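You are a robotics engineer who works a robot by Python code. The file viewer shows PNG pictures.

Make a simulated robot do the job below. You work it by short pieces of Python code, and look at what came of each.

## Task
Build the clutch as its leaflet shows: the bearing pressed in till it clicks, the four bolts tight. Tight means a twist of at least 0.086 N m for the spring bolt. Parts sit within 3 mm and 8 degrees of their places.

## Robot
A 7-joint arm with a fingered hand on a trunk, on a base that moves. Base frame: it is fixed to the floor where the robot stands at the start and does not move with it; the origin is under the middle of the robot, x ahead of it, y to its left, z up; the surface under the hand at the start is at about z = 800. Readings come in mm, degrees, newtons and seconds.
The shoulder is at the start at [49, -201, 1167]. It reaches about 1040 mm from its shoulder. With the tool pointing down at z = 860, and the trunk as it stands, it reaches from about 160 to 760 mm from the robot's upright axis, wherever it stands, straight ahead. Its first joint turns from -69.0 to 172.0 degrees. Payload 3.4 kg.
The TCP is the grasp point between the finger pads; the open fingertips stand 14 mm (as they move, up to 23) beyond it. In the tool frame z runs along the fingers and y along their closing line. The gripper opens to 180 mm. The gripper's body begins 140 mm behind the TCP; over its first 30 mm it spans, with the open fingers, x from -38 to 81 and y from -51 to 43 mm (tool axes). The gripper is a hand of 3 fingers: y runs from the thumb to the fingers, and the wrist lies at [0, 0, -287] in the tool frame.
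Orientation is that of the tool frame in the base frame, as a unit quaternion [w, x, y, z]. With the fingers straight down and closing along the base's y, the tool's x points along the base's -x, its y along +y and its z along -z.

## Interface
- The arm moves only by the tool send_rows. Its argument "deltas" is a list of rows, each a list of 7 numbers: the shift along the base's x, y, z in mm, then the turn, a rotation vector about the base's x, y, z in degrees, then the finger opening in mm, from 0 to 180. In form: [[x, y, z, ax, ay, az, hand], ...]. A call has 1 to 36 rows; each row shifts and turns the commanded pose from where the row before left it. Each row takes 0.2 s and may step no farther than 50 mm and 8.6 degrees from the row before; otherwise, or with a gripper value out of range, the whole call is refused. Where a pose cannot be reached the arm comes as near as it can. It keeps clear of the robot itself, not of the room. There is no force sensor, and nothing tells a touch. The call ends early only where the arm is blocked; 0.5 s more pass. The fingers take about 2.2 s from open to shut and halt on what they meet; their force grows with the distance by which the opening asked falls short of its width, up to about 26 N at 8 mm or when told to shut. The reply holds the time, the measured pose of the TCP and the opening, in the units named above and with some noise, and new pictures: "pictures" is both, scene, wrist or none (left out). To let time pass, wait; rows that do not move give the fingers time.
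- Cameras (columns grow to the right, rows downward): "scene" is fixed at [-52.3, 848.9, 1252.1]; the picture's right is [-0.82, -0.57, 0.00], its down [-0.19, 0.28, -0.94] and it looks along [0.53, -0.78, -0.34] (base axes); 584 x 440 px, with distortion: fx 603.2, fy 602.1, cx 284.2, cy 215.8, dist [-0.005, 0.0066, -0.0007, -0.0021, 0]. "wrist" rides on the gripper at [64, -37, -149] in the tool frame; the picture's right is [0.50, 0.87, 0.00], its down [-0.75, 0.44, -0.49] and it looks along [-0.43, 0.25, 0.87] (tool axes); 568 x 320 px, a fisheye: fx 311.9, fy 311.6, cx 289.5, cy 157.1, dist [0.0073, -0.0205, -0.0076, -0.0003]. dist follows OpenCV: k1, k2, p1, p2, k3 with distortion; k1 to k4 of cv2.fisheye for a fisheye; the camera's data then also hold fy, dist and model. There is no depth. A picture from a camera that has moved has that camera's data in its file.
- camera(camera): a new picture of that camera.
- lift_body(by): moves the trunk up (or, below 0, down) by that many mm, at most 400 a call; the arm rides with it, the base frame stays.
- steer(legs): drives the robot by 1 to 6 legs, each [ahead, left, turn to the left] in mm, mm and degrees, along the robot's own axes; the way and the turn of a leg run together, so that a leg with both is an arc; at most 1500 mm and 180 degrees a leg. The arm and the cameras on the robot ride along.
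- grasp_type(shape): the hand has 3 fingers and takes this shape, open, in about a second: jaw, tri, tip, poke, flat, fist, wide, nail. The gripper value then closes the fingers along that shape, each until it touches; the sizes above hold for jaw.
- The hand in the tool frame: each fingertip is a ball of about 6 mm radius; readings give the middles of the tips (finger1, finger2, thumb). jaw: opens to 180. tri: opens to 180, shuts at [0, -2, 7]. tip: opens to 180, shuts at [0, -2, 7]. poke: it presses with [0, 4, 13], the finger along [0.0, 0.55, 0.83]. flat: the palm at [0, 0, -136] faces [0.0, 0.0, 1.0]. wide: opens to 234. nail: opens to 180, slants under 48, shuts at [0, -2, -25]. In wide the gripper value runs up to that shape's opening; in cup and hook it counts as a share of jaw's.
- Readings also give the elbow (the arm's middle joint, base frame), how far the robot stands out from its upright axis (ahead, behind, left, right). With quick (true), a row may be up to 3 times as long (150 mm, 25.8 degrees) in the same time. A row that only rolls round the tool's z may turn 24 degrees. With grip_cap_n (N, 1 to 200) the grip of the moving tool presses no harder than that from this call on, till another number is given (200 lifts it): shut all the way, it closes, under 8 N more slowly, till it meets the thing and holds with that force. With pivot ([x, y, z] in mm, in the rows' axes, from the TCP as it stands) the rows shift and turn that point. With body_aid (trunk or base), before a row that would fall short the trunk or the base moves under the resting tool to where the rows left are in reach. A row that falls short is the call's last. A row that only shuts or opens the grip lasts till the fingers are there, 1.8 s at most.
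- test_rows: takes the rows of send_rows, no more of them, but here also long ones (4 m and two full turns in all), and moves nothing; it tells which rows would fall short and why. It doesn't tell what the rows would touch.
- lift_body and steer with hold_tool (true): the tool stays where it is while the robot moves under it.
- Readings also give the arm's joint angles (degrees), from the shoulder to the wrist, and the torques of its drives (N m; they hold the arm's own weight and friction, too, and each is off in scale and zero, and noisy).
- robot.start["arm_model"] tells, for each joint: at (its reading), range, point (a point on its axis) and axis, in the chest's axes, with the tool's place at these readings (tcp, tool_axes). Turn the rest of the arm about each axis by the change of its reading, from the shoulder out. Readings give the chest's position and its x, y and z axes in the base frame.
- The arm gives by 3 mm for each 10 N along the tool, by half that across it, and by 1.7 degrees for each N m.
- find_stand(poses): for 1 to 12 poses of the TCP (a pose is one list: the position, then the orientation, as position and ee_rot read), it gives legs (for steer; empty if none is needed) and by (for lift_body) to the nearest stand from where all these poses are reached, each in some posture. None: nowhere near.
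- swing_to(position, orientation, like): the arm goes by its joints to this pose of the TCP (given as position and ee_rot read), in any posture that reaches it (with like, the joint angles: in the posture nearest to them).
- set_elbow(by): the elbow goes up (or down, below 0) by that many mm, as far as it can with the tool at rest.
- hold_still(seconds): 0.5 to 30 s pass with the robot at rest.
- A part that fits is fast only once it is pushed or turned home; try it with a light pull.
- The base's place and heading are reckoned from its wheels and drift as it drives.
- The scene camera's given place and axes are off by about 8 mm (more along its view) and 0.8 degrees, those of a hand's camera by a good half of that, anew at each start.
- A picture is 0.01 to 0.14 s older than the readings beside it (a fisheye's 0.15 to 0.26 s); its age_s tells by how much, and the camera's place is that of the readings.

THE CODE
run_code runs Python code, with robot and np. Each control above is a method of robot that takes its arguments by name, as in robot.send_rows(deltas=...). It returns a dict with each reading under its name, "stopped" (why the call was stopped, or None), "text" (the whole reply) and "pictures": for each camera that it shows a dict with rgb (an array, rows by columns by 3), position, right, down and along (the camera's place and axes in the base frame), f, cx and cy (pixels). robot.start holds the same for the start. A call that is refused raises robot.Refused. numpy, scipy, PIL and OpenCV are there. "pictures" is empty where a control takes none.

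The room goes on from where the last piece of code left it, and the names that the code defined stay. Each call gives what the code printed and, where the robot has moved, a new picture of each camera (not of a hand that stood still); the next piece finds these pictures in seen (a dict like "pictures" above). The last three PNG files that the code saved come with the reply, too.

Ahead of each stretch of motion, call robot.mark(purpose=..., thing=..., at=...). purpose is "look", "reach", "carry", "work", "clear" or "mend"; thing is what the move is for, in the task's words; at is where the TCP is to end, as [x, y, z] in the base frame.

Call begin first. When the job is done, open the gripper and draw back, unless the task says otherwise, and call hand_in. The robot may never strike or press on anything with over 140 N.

Request:
begin()

```text
The code runs in /workdir/runs/start0.
clock: 0.0
position: [468.2, -15.0, 1123.4]
ee_rot: [0.0, -0.001, 1.0, 0.001]
width: 179.9
shape: jaw
fingertips: [[83.5, 47.8, 7.0], [-83.0, 47.8, 6.4], [0.2, -96.1, 6.5]]
joint angles: [106.4, 24.8, -62.0, 112.9, 113.5, -115.1, 5.8]
joint torques: [10.17, 0.74, 10.71, 2.79, -0.72, 0.04, -0.06]
elbow: [402.3, -333.3, 1253.3]
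trunk travel left (down, up): [-275.0, 267.0]
robot x, y, heading: [-1.3, -0.2, 0.0]
stands out: [561.0, 255.0, 238.0, 417.0]
chest position: [32.3, -4.7, 1168.5]
chest axes: [[0.9951, 0.0003, -0.0993], [0.0, 1.0, 0.0029], [0.0993, -0.0029, 0.9951]]
at 0 s; pictures: scene, wrist
```

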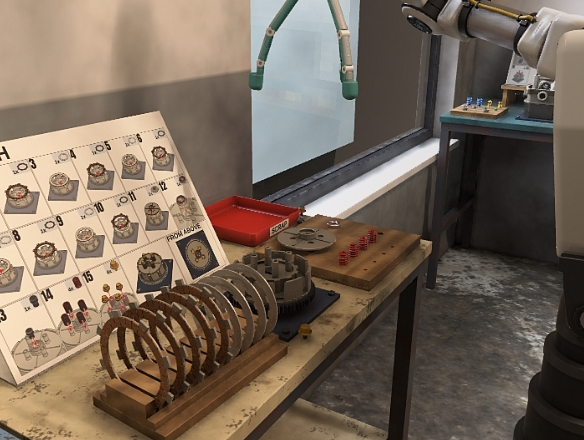

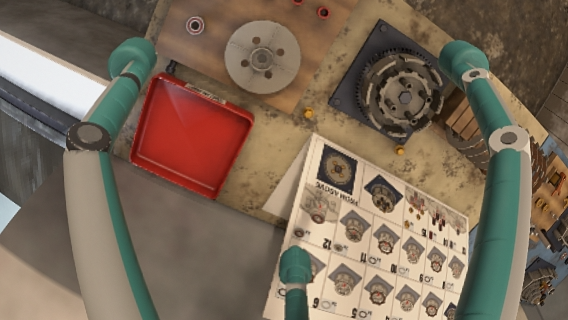

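```python
import numpy as np, cv2, json
from PIL import Image
s=robot.start
for k,v in s.items():
    if k not in('pictures','text'): print(k,v)
for n,p in s['pictures'].items():
    print(n,{k:v for k,v in p.items() if k!='rgb'})
    im=Image.fromarray(p['rgb']); im.resize((im.width*3,im.height*3),Image.LANCZOS).save(f'{n}0.png')
print([x for x in dir(robot) if not x.startswith('_')])
```

```text
stopped None
clock 0.0
position [468.2, -15.0, 1123.4]
ee_rot [0.0, -0.001, 1.0, 0.001]
width 179.9
shape jaw
fingertips [[83.5, 47.8, 7.0], [-83.0, 47.8, 6.4], [0.2, -96.1, 6.5]]
joint angles [106.4, 24.8, -62.0, 112.9, 113.5, -115.1, 5.8]
joint torques [10.17, 0.74, 10.71, 2.79, -0.72, 0.04, -0.06]
elbow [402.3, -333.3, 1253.3]
trunk travel left (down, up) [-275.0, 267.0]
robot x, y, heading [-1.3, -0.2, 0.0]
stands out [561.0, 255.0, 238.0, 417.0]
chest position [32.3, -4.7, 1168.5]
chest axes [[0.9951, 0.0003, -0.0993], [0.0, 1.0, 0.0029], [0.0993, -0.0029, 0.9951]]
arm_model {'at': [106.36, 24.77, -61.99, 112.86, 113.51, -115.14, 5.83], 'range': [[-66.0, 170.0], [-23.0, 147.0], [-147.0, 147.0], [2.0, 144.0], [-164.0, 164.0], [-115.0, 115.0], [-172.0, 172.0]], 'point': [[15.8, -122.6, 0.7], [15.7, -197.6, 0.9], [116.2, -245.9, 30.9], [357.7, -332.8, 118.7], [370.9, -232.6, 179.8], [404.1, -7.8, 285.2], [409.7, -8.1, 230.5]], 'axis': [[-0.0003, -1.0, 0.0029], [0.2851, -0.0029, -0.9585], [0.8702, -0.4185, 0.2601], [-0.4404, -0.4239, 0.7914], [-0.1344, 0.9027, 0.4087], [0.9897, 0.1016, 0.101], [0.1021, -0.0049, -0.9948]], 'slides': [False, False, False, False, False, False, False], 'tcp': [433.4, -9.2, -0.5], 'tool_axes': [[-0.9948, 0.0, -0.1021], [0.0005, 1.0, -0.0049], [0.1021, -0.0049, -0.9948]]}
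scene {'position': array([ -52.3,  848.9, 1252.1]), 'right': array([-0.8246, -0.5657,  0.    ]), 'down': array([-0.1905,  0.2776, -0.9416]), 'along': array([ 0.5327, -0.7764, -0.3367]), 'f': 603.2, 'cx': 284.2, 'cy': 215.8, 'fy': 602.1, 'dist': array([-0.005 ,  0.0066, -0.0007, -0.0021,  0.    ]), 'model': 'radial', 'age_s': 0.058}
wrist {'position': array([ 404.6,  -51.5, 1270.1]), 'right': array([-0.4997,  0.8662,  0.0012]), 'down': array([0.7542, 0.4345, 0.4923]), 'along': array([ 0.4259,  0.2469, -0.8705]), 'f': 311.9, 'cx': 289.5, 'cy': 157.1, 'fy': 311.6, 'dist': array([ 0.0073, -0.0205, -0.0076, -0.0003]), 'model': 'fisheye', 'age_s': 0.174}
['Refused', 'start']
at 0 s; pictures: scene0.png, wrist0.png
```

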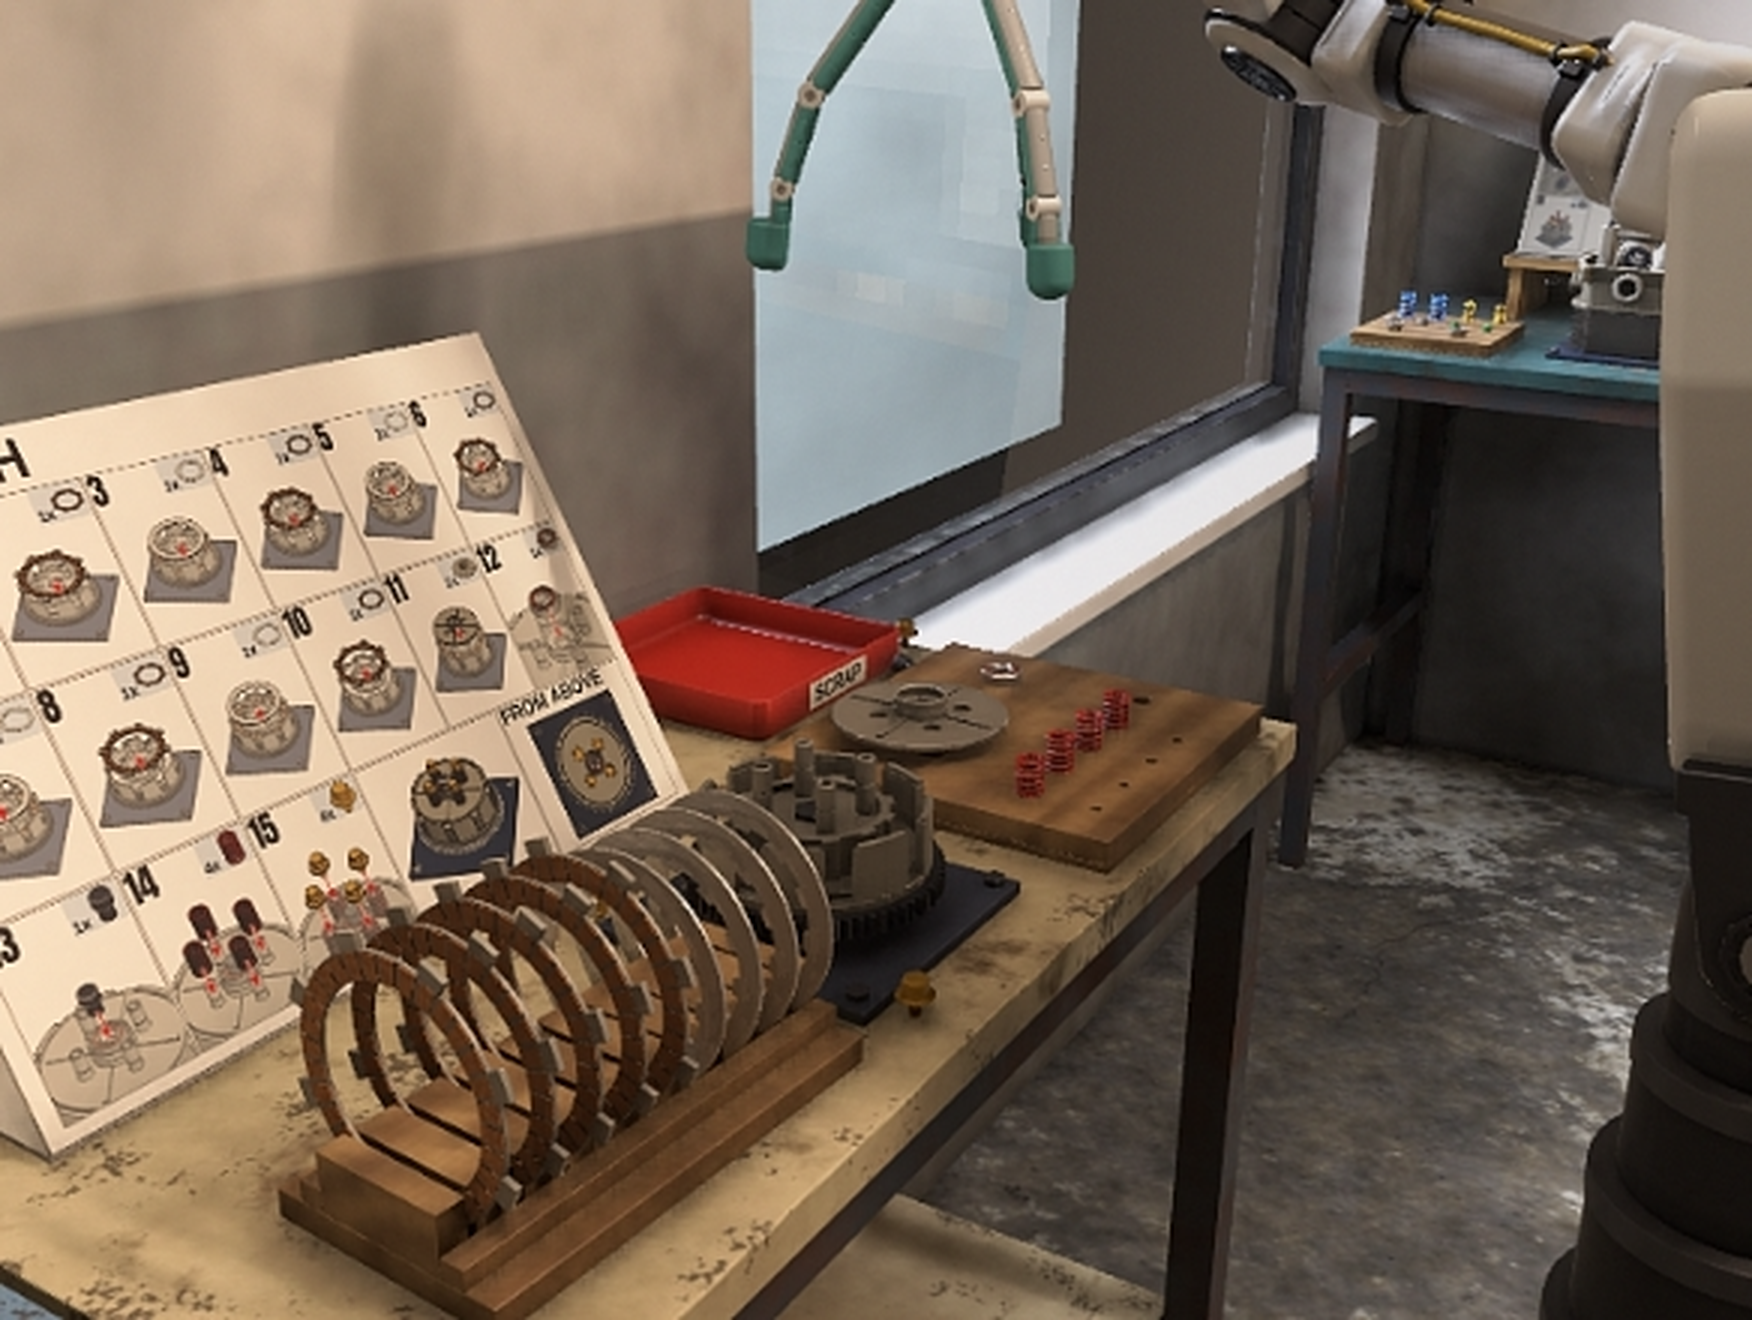

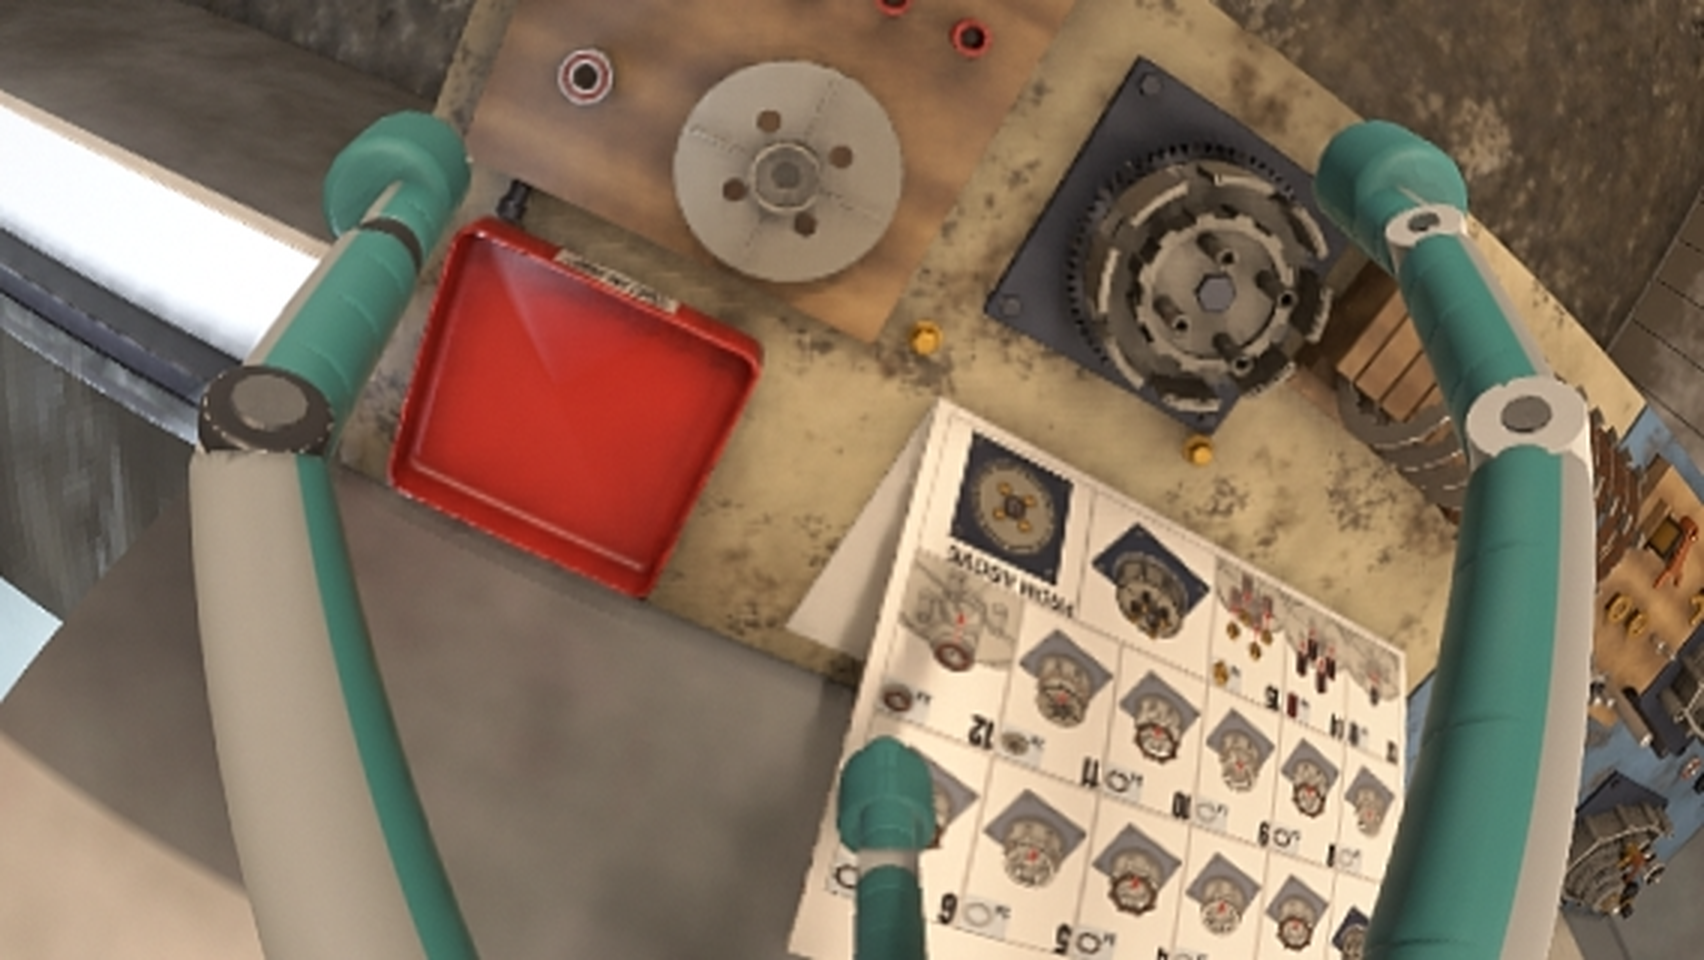

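```python
from scipy.spatial.transform import Rotation as R
def grab(cam,n=6):
    ps=[robot.camera(camera=cam)['pictures'][cam] for _ in range(n)]
    p=dict(ps[-1]); p['rgb']=np.mean([q['rgb'].astype(np.float32) for q in ps],0)
    for k in('position','right','down','along'): p[k]=np.mean([q[k] for q in ps],0)
    return p
def Kof(p): return np.array([[p['f'],0,p['cx']],[0,p['fy'],p['cy']],[0,0,1.]])
def Rof(p):
    M=np.array([p['right'],p['down'],p['along']],float); u,_,vt=np.linalg.svd(M); return u@vt
def proj(p,X):
    X=np.atleast_2d(np.array(X,float)); Xc=(X-p['position'])@Rof(p).T
    if p['model']=='fisheye':
        r=np.hypot(Xc[:,0],Xc[:,1]); th=np.arctan2(r,Xc[:,2]); k=p['dist']
        td=th*(1+k[0]*th**2+k[1]*th**4+k[2]*th**6+k[3]*th**8); sc=td/np.maximum(r,1e-9)
        return np.c_[p['f']*Xc[:,0]*sc+p['cx'],p['fy']*Xc[:,1]*sc+p['cy']]
    return cv2.projectPoints(Xc,np.zeros(3),np.zeros(3),Kof(p),np.array(p['dist'],float))[0].reshape(-1,2)
def ray(p,uv):
    uv=np.atleast_2d(np.array(uv,float))
    if p['model']=='fisheye':
        x=(uv[:,0]-p['cx'])/p['f']; y=(uv[:,1]-p['cy'])/p['fy']; td=np.hypot(x,y); th=td.copy(); k=p['dist']
        for _ in range(20): th=td/(1+k[0]*th**2+k[1]*th**4+k[2]*th**6+k[3]*th**8)
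        s=np.sin(th)/np.maximum(td,1e-9); d=np.c_[x*s,y*s,np.cos(th)]
    else:
        n=cv2.undistortPoints(uv.reshape(-1,1,2),Kof(p),np.array(p['dist'],float)).reshape(-1,2); d=np.c_[n,np.ones(len(n))]; d/=np.linalg.norm(d,axis=1)[:,None]
    return d@Rof(p)
def onz(p,uv,z):
    d=ray(p,uv); t=(z-p['position'][2])/d[:,2]; return p['position']+d*t[:,None]
def tri(obs):
    A=np.zeros((3,3));b=np.zeros(3)
    for p,uv in obs:
        d=ray(p,uv)[0]; M=np.eye(3)-np.outer(d,d); A+=M; b+=M@p['position']
    X=np.linalg.solve(A,b); return X,[np.round(proj(p,X)[0]-uv,1) for p,uv in obs]
def crop(p,box,s,name,gamma=1.0):
    rgb=p['rgb'] if isinstance(p,dict) else p
    x0,y0,x1,y1=box; im=np.clip(rgb[y0:y1,x0:x1],0,255).astype(np.float32)
    im=255*(im/255)**gamma
    im=cv2.resize(im,None,fx=s,fy=s,interpolation=cv2.INTER_CUBIC); im=np.clip(im,0,255).astype(np.uint8)
    if name: Image.fromarray(im).save(name)
    return im
S0=grab('scene',8); W0=grab('wrist',8)
print(robot.camera(camera='scene')['text'])
crop(S0,(0,100,240,400),6,'a.png'); crop(S0,(80,240,320,440),7,'b.png',0.8); crop(S0,(190,185,440,350),7,'c.png',0.8)
```

```text
taken
at 0 s; pictures: a.png, b.png, c.png
```

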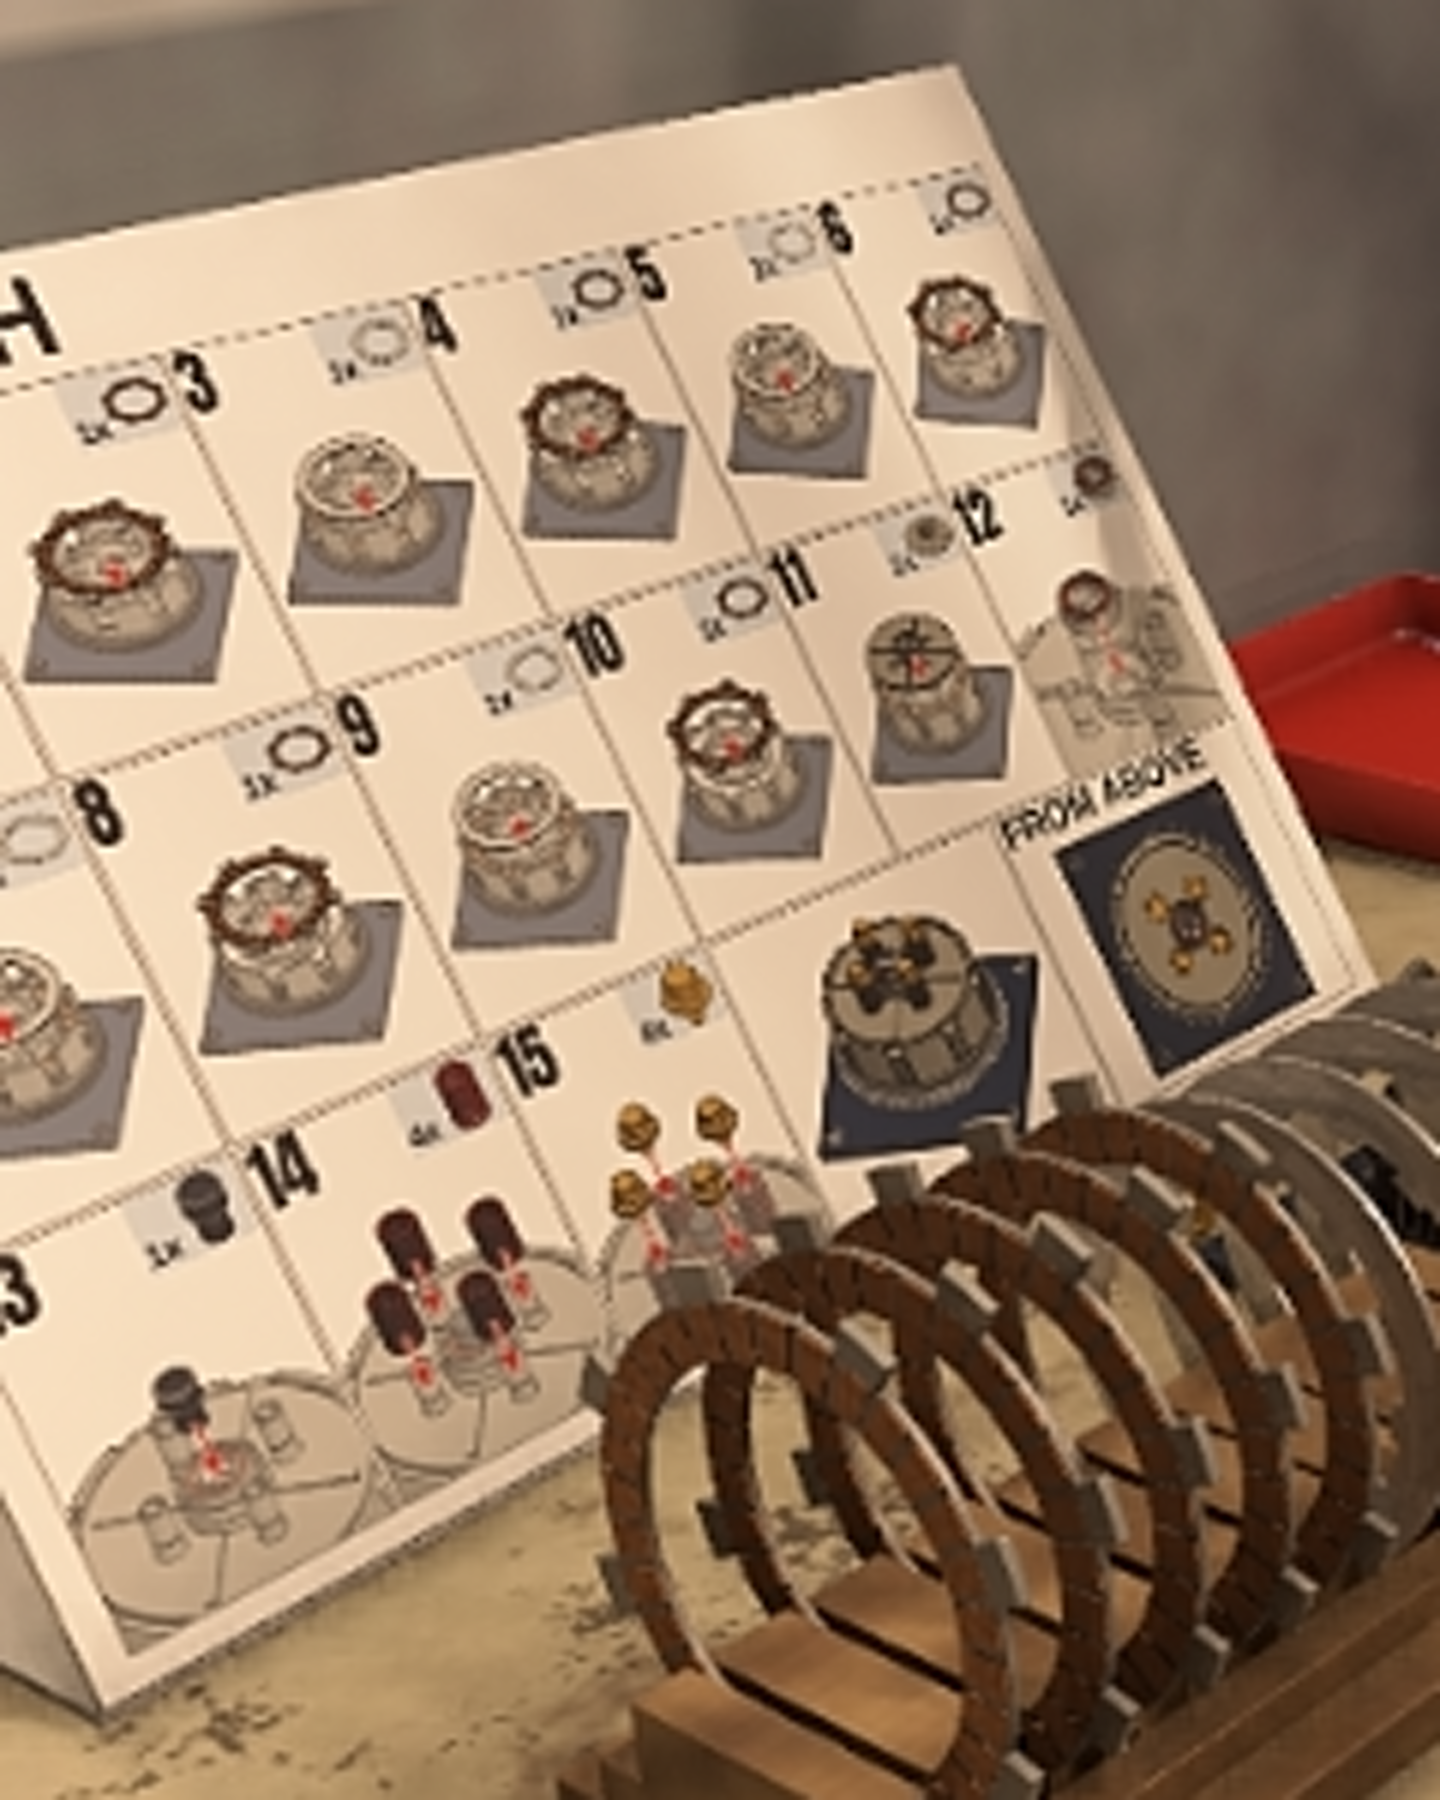

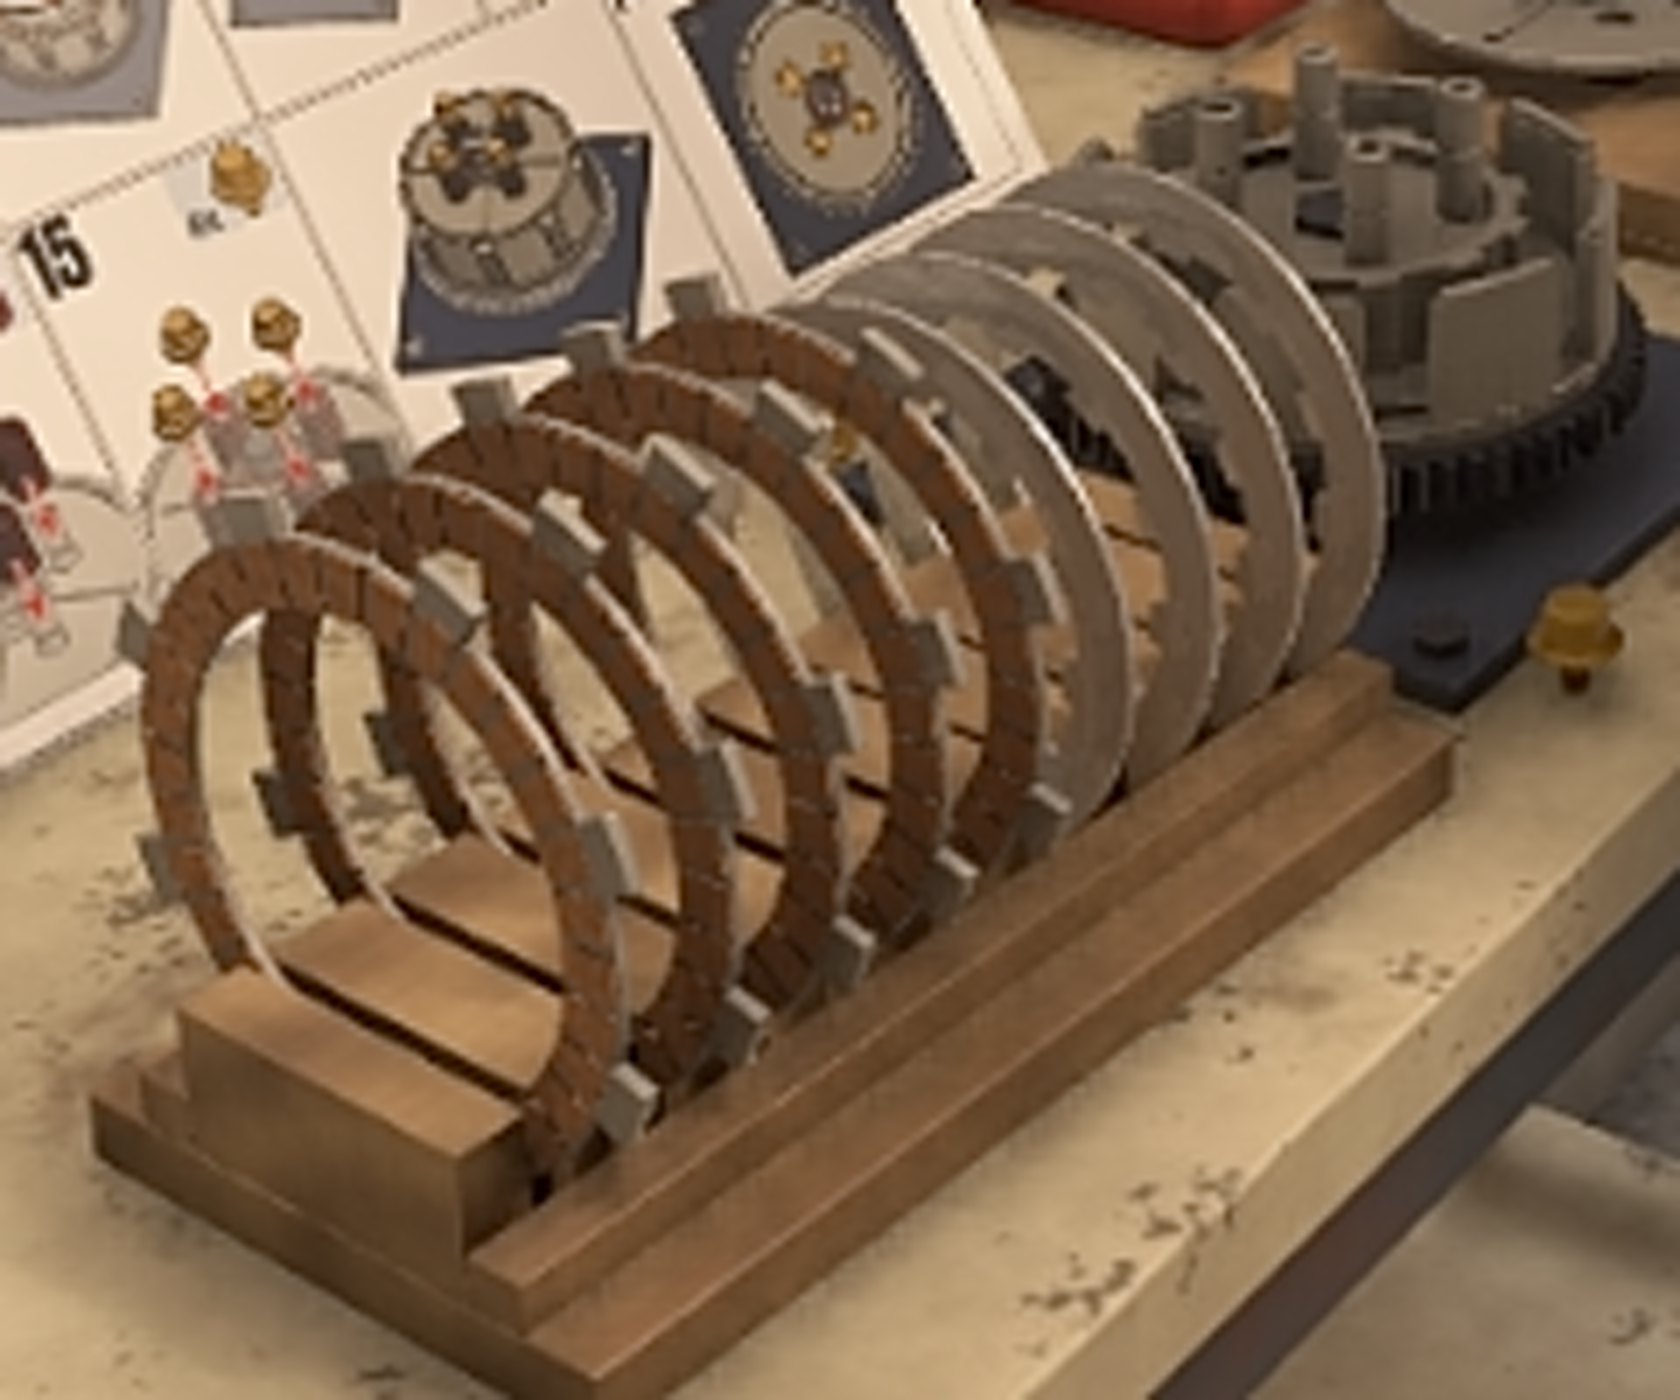

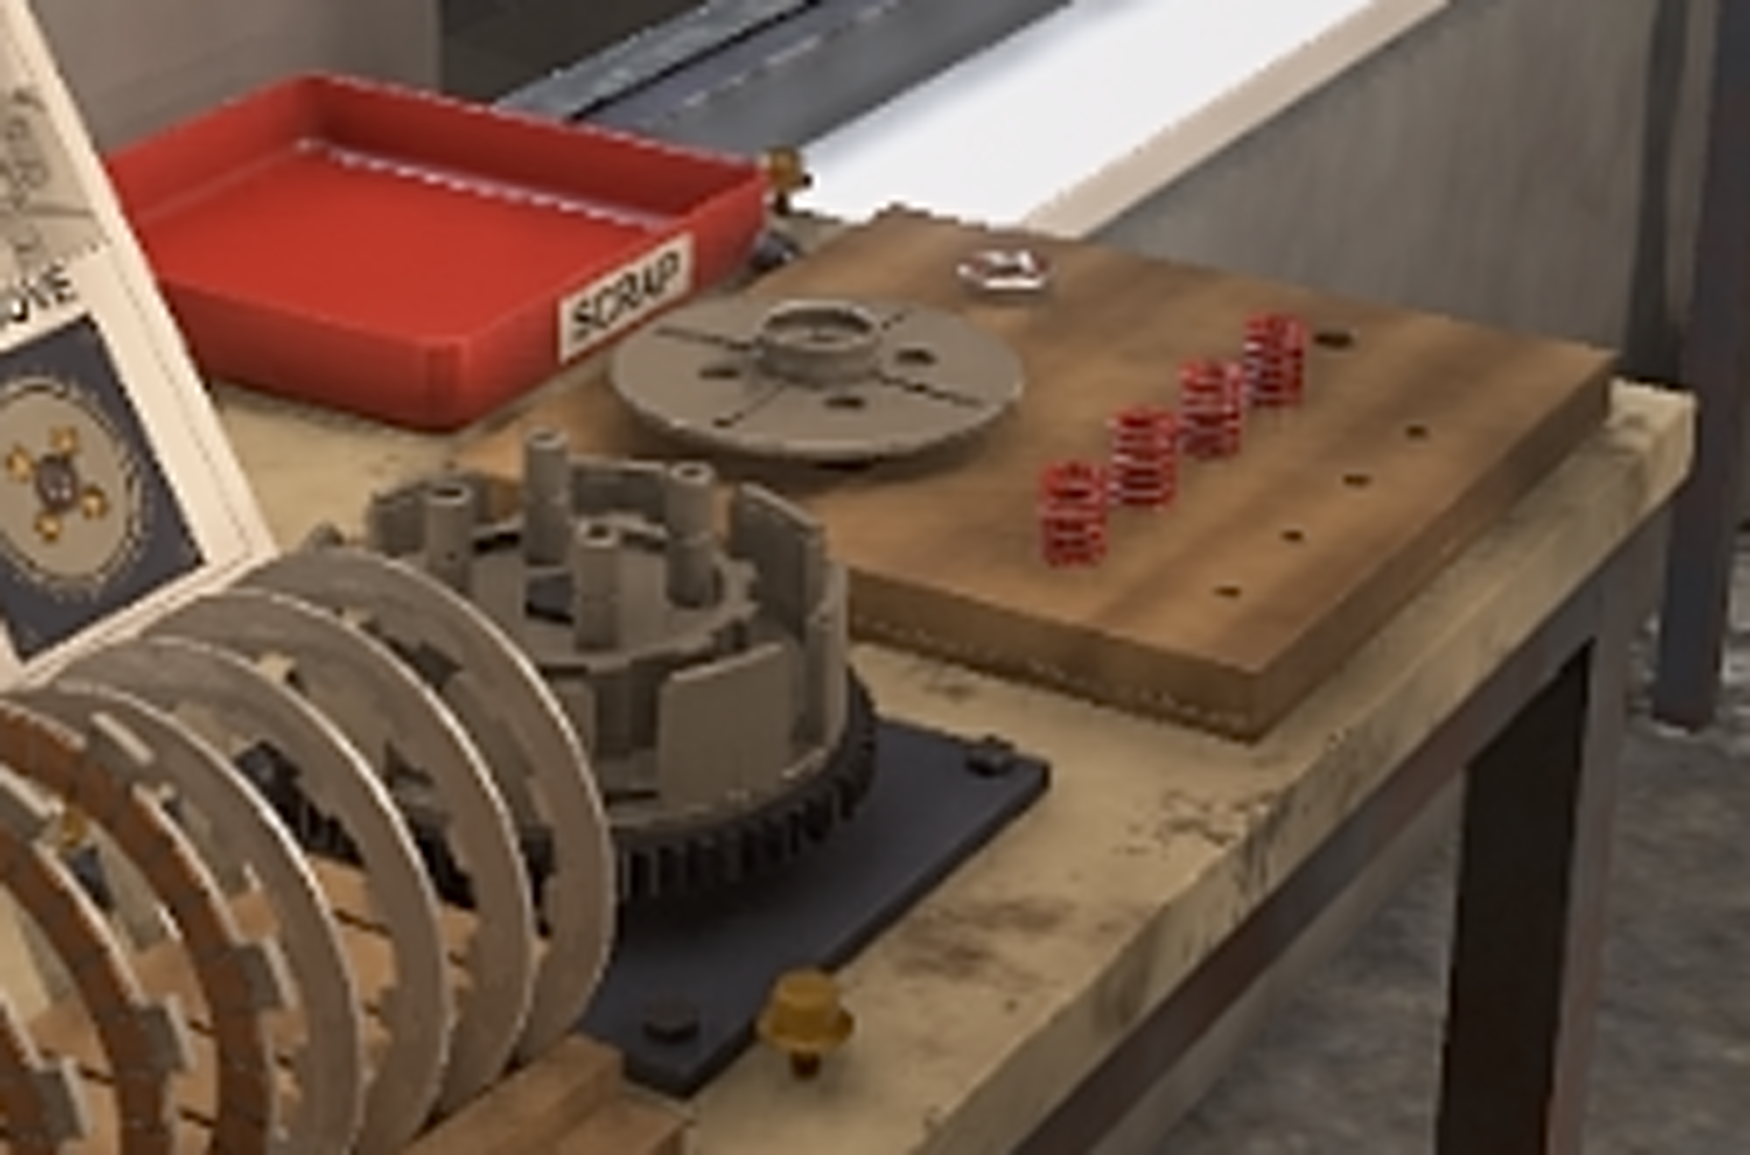

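```python
crop(W0,(310,0,480,170),9,'a.png',0.8); crop(W0,(100,0,340,130),7,'b.png',0.9); crop(S0,(230,0,380,120),10,'c.png')
```

```text
at 0 s; pictures: a.png, b.png, c.png
```

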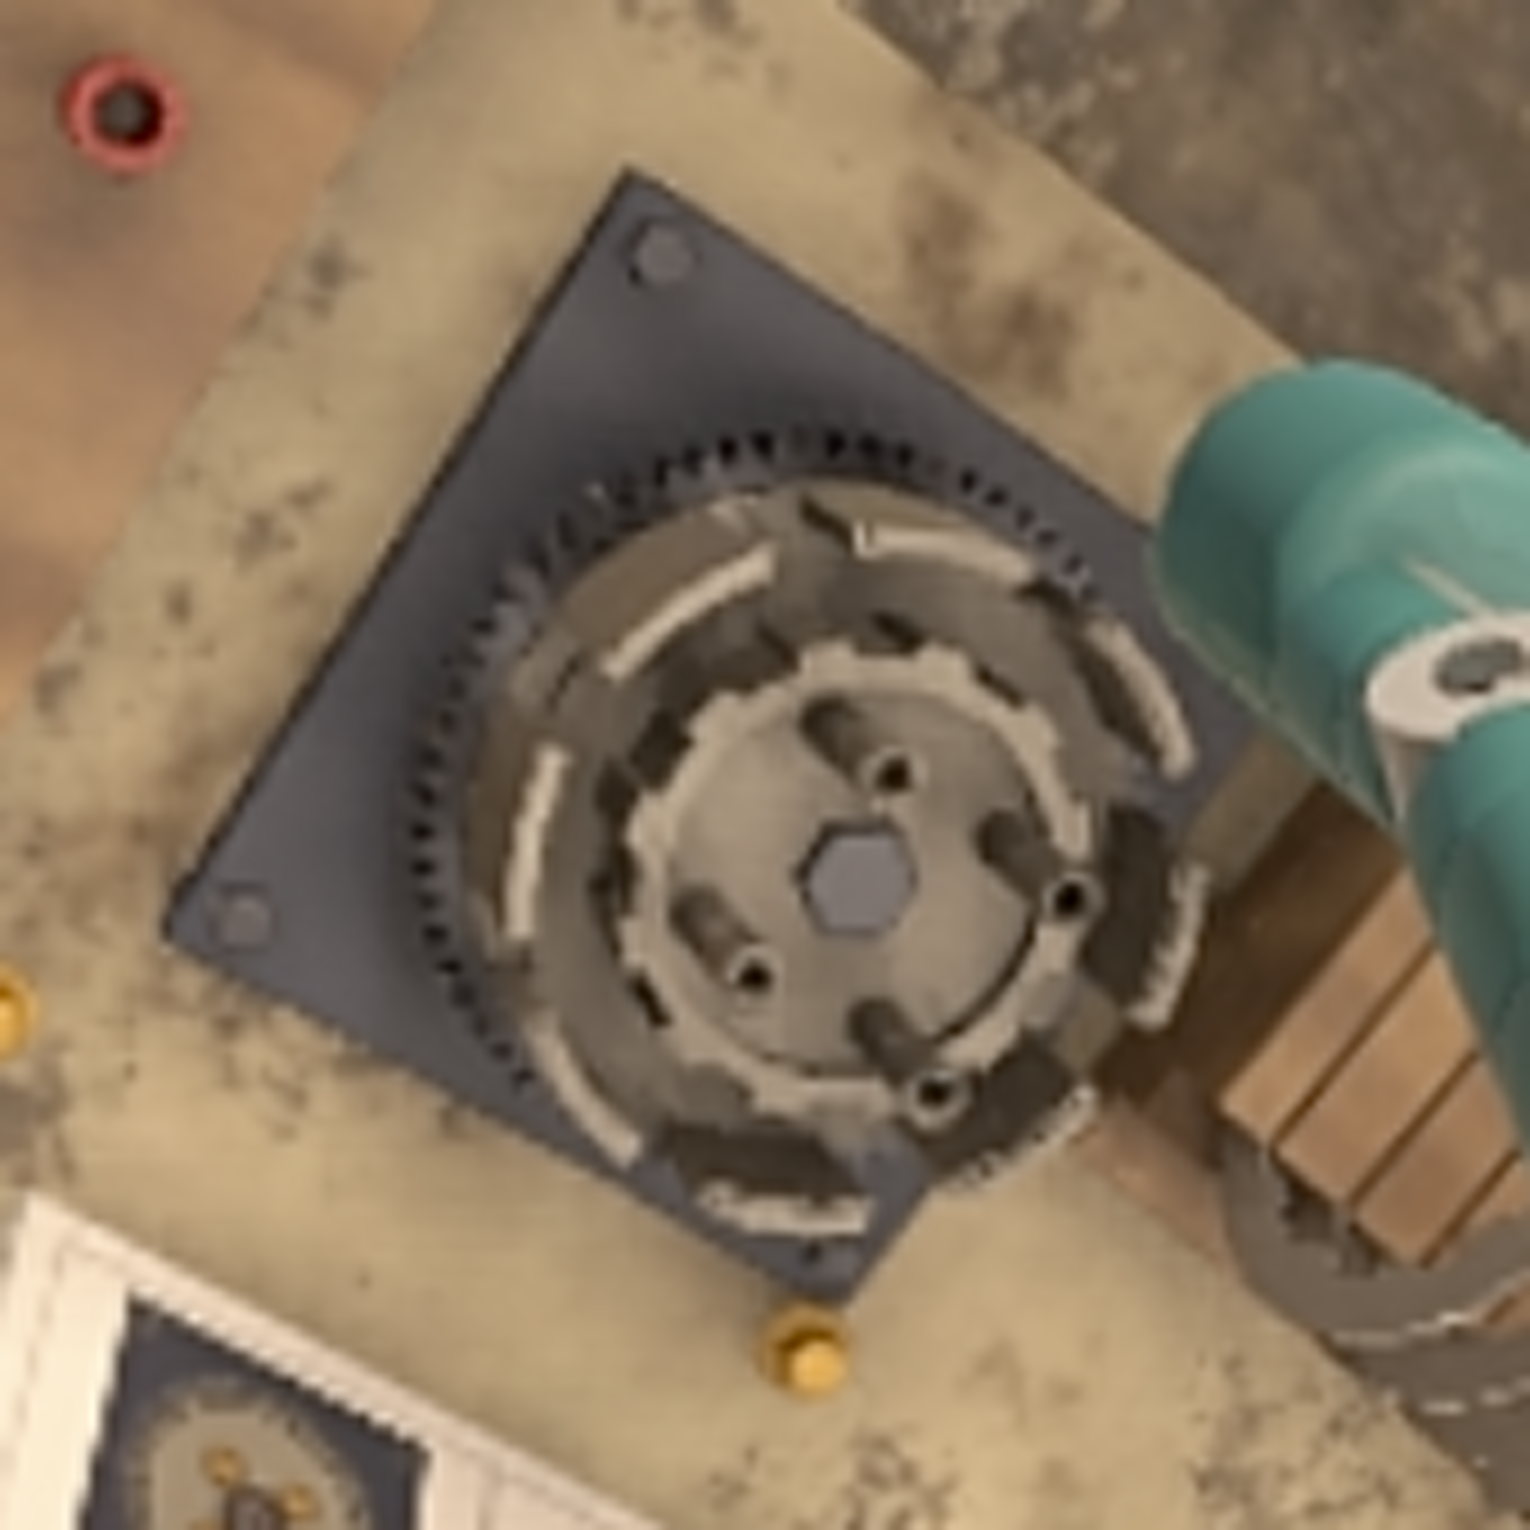

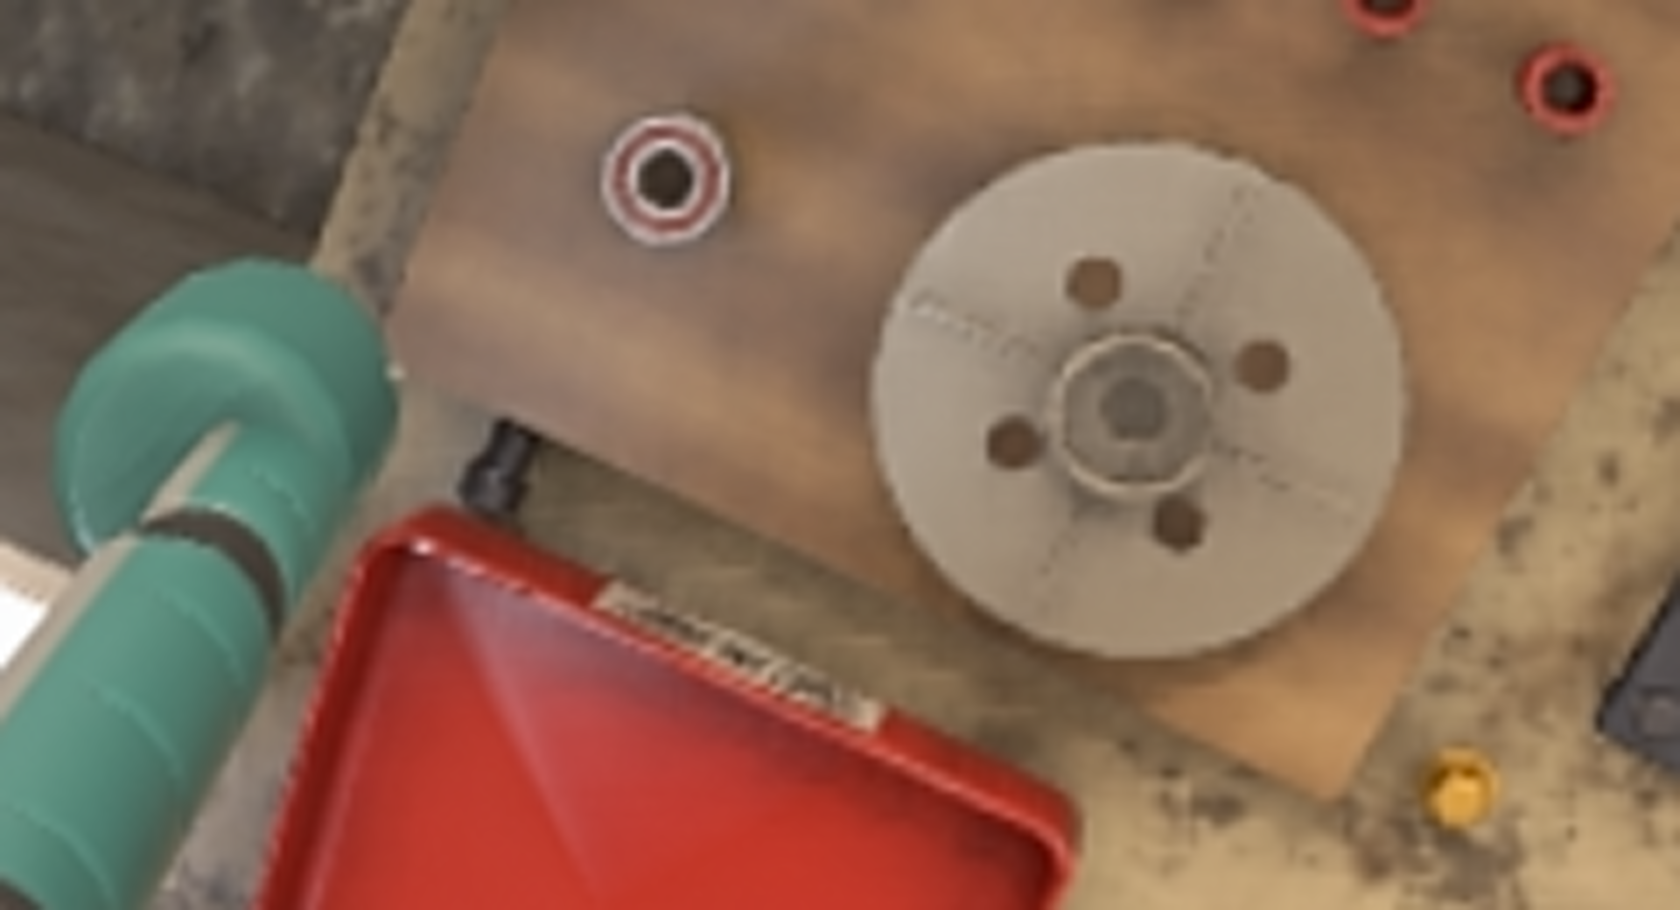

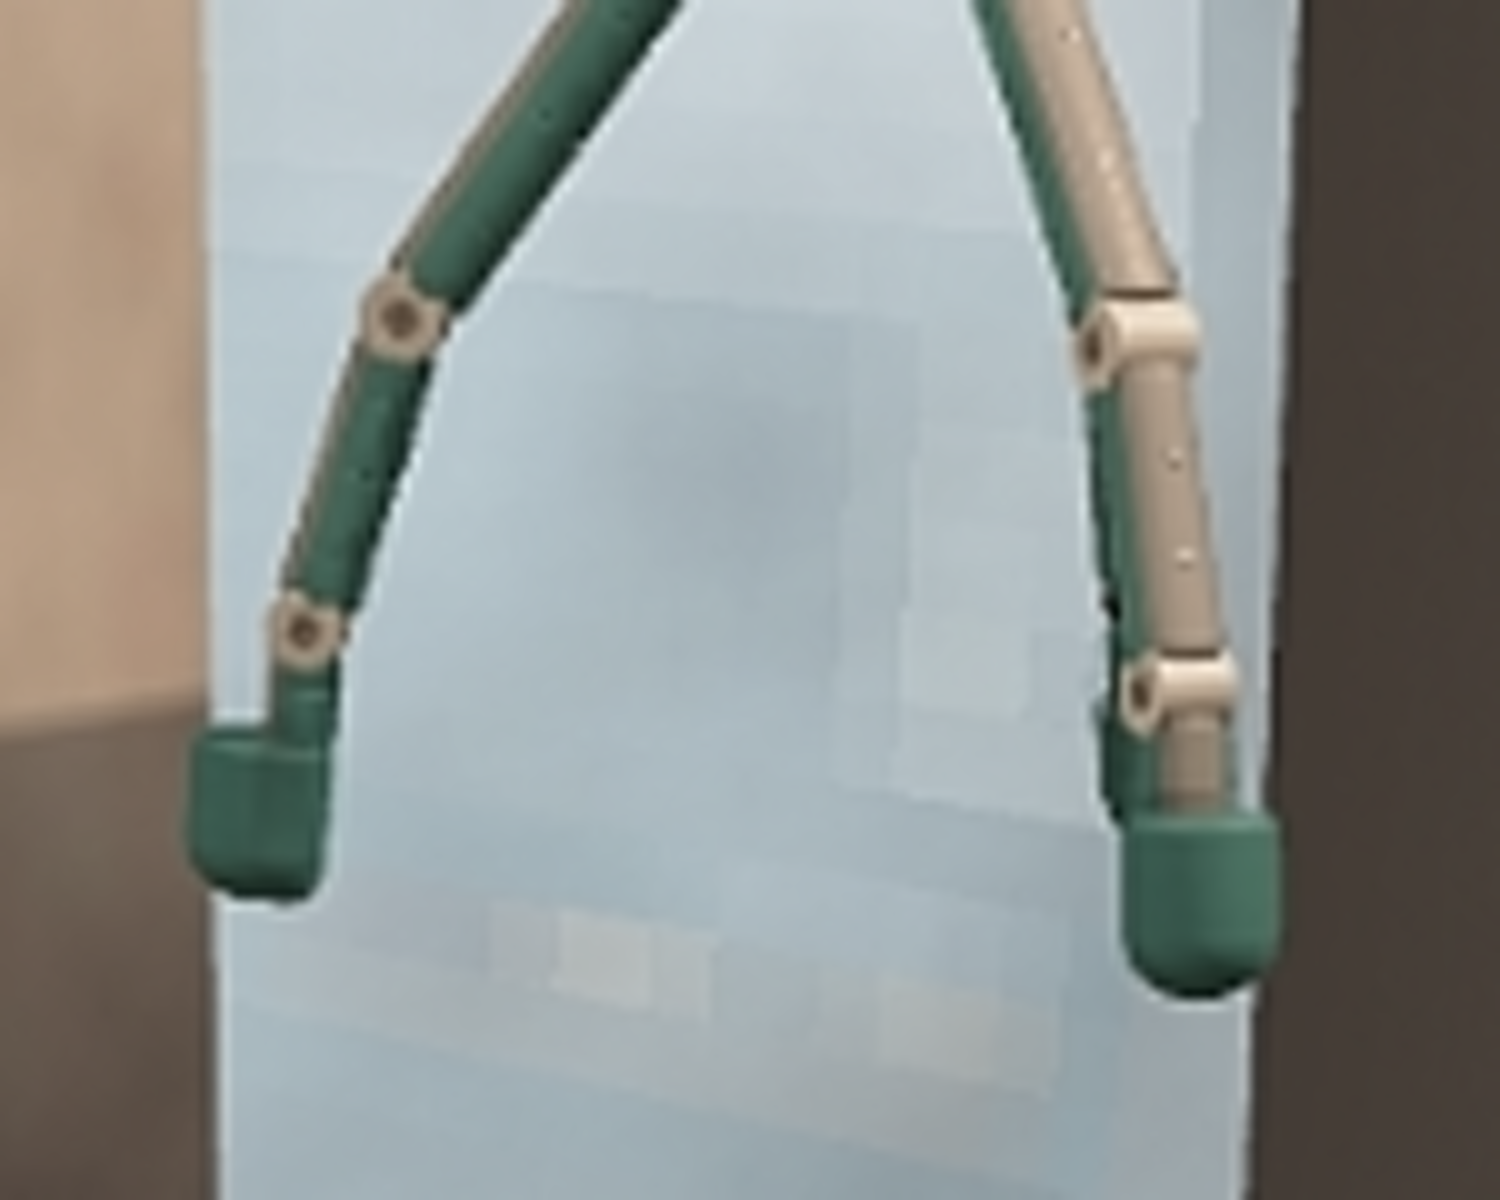

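```python
def px(o,s,x,y): return np.array([o[0]+(x+.5)/s-.5,o[1]+(y+.5)/s-.5])
np.set_printoptions(precision=1,suppress=True,linewidth=150)
sc=lambda x,y:px((190,185),7,x,y); wa=lambda x,y:px((310,0),9,x,y); wb=lambda x,y:px((100,0),7,x,y)
print('corner',tri([(S0,sc(1047,765)),(W0,wa(630,168))]))
print('basebolt',tri([(S0,sc(990,750)),(W0,wa(665,250))]))
sp=[(547,437),(690,472),(600,533),(448,495)]; wp=[(750,975),(890,772),(1070,898),(935,1092)]
for a,b in zip(sp,wp): print('post',tri([(S0,sc(*a)),(W0,wa(*b))]))
print('bearing',tri([(S0,sc(1005,262)),(W0,wb(667,178))]))
print('pp boss',tri([(S0,sc(818,318)),(W0,wb(1135,413))]))
print('spring',tri([(S0,sc(1072,472)),(W0,wb(1567,88))]))
print('board corner',tri([(S0,sc(445,465)),(W0,wb(1330,800))]))
print('board corner2',tri([(S0,sc(895,205)),(W0,wb(385,352))]))
print('pusher',tri([(S0,sc(775,245)),(W0,wb(495,485))]))
sb=lambda x,y:px((80,240),7,x,y)
print('bolt',tri([(S0,sb(838,440)),(W0,wa(812,1360))]))
print('rack base corners z810',onz(S0,[sb(92,1098),sb(597,1380),sb(1452,735)],812))
print('rack base bottom z800',onz(S0,[sb(95,1155),sb(1452,790)],800))
print('bolt front',onz(S0,[sc(805,1075)],800))
print('bolt far',onz(S0,[sc(785,208)],800))
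print('table corner',onz(S0,[sc(1692,395),sc(930,1150)],800))
```

```text
corner (array([364.1,  79. , 806.9]), [array([2.3, 0.2]), array([-0.2,  2.4])])
basebolt (array([372.8,  90.1, 812.8]), [array([2.4, 0.3]), array([-0.2,  2.5])])
post (array([459.4, 142.4, 886.9]), [array([2.3, 0.8]), array([-0.2,  2.8])])
post (array([421.6, 141.2, 887.4]), [array([2.3, 0.7]), array([-0.2,  2.8])])
post (array([420. , 178.9, 887.1]), [array([1.9, 0.6]), array([-0.2,  2.1])])
post (array([458.2, 180.9, 886.8]), [array([2.2, 0.9]), array([-0.1,  2.6])])
bearing (array([ 505.2, -146.9,  831.7]), [array([2.6, 0.3]), array([0. , 3.6])])
pp boss (array([500.9, -39.2, 849. ]), [array([2.7, 0.6]), array([-0.1,  3.7])])
spring (array([403.1,  -0. , 842.9]), [array([2.2, 0.2]), array([-0.2,  2.8])])
board corner (array([564.2,  41.1, 818.5]), [array([2.9, 1.2]), array([-0.1,  3.7])])
board corner2 (array([ 569.2, -191.9,  822.7]), [array([2.6, 0.5]), array([0. , 3.7])])
pusher (array([ 589.5, -157.8,  815.2]), [array([3. , 0.8]), array([0. , 4.2])])
bolt (array([522.9, 238.7, 813.2]), [array([0.9, 0.5]), array([-0. ,  0.9])])
rack base corners z810 [[471.4 483.7 812. ]
 [351.2 486.  812. ]
 [346.8 260.4 812. ]]
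rack base bottom z800 [[472.6 483.8 800. ]
 [346.4 260.8 800. ]]
bolt front [[346.6 216.2 800. ]]
bolt far [[ 636.3 -224.2  800. ]]
table corner [[ 336.2 -236.3  800. ]
 [ 311.2  225.9  800. ]]
at 0 s; pictures: none, as the robot has not moved
```

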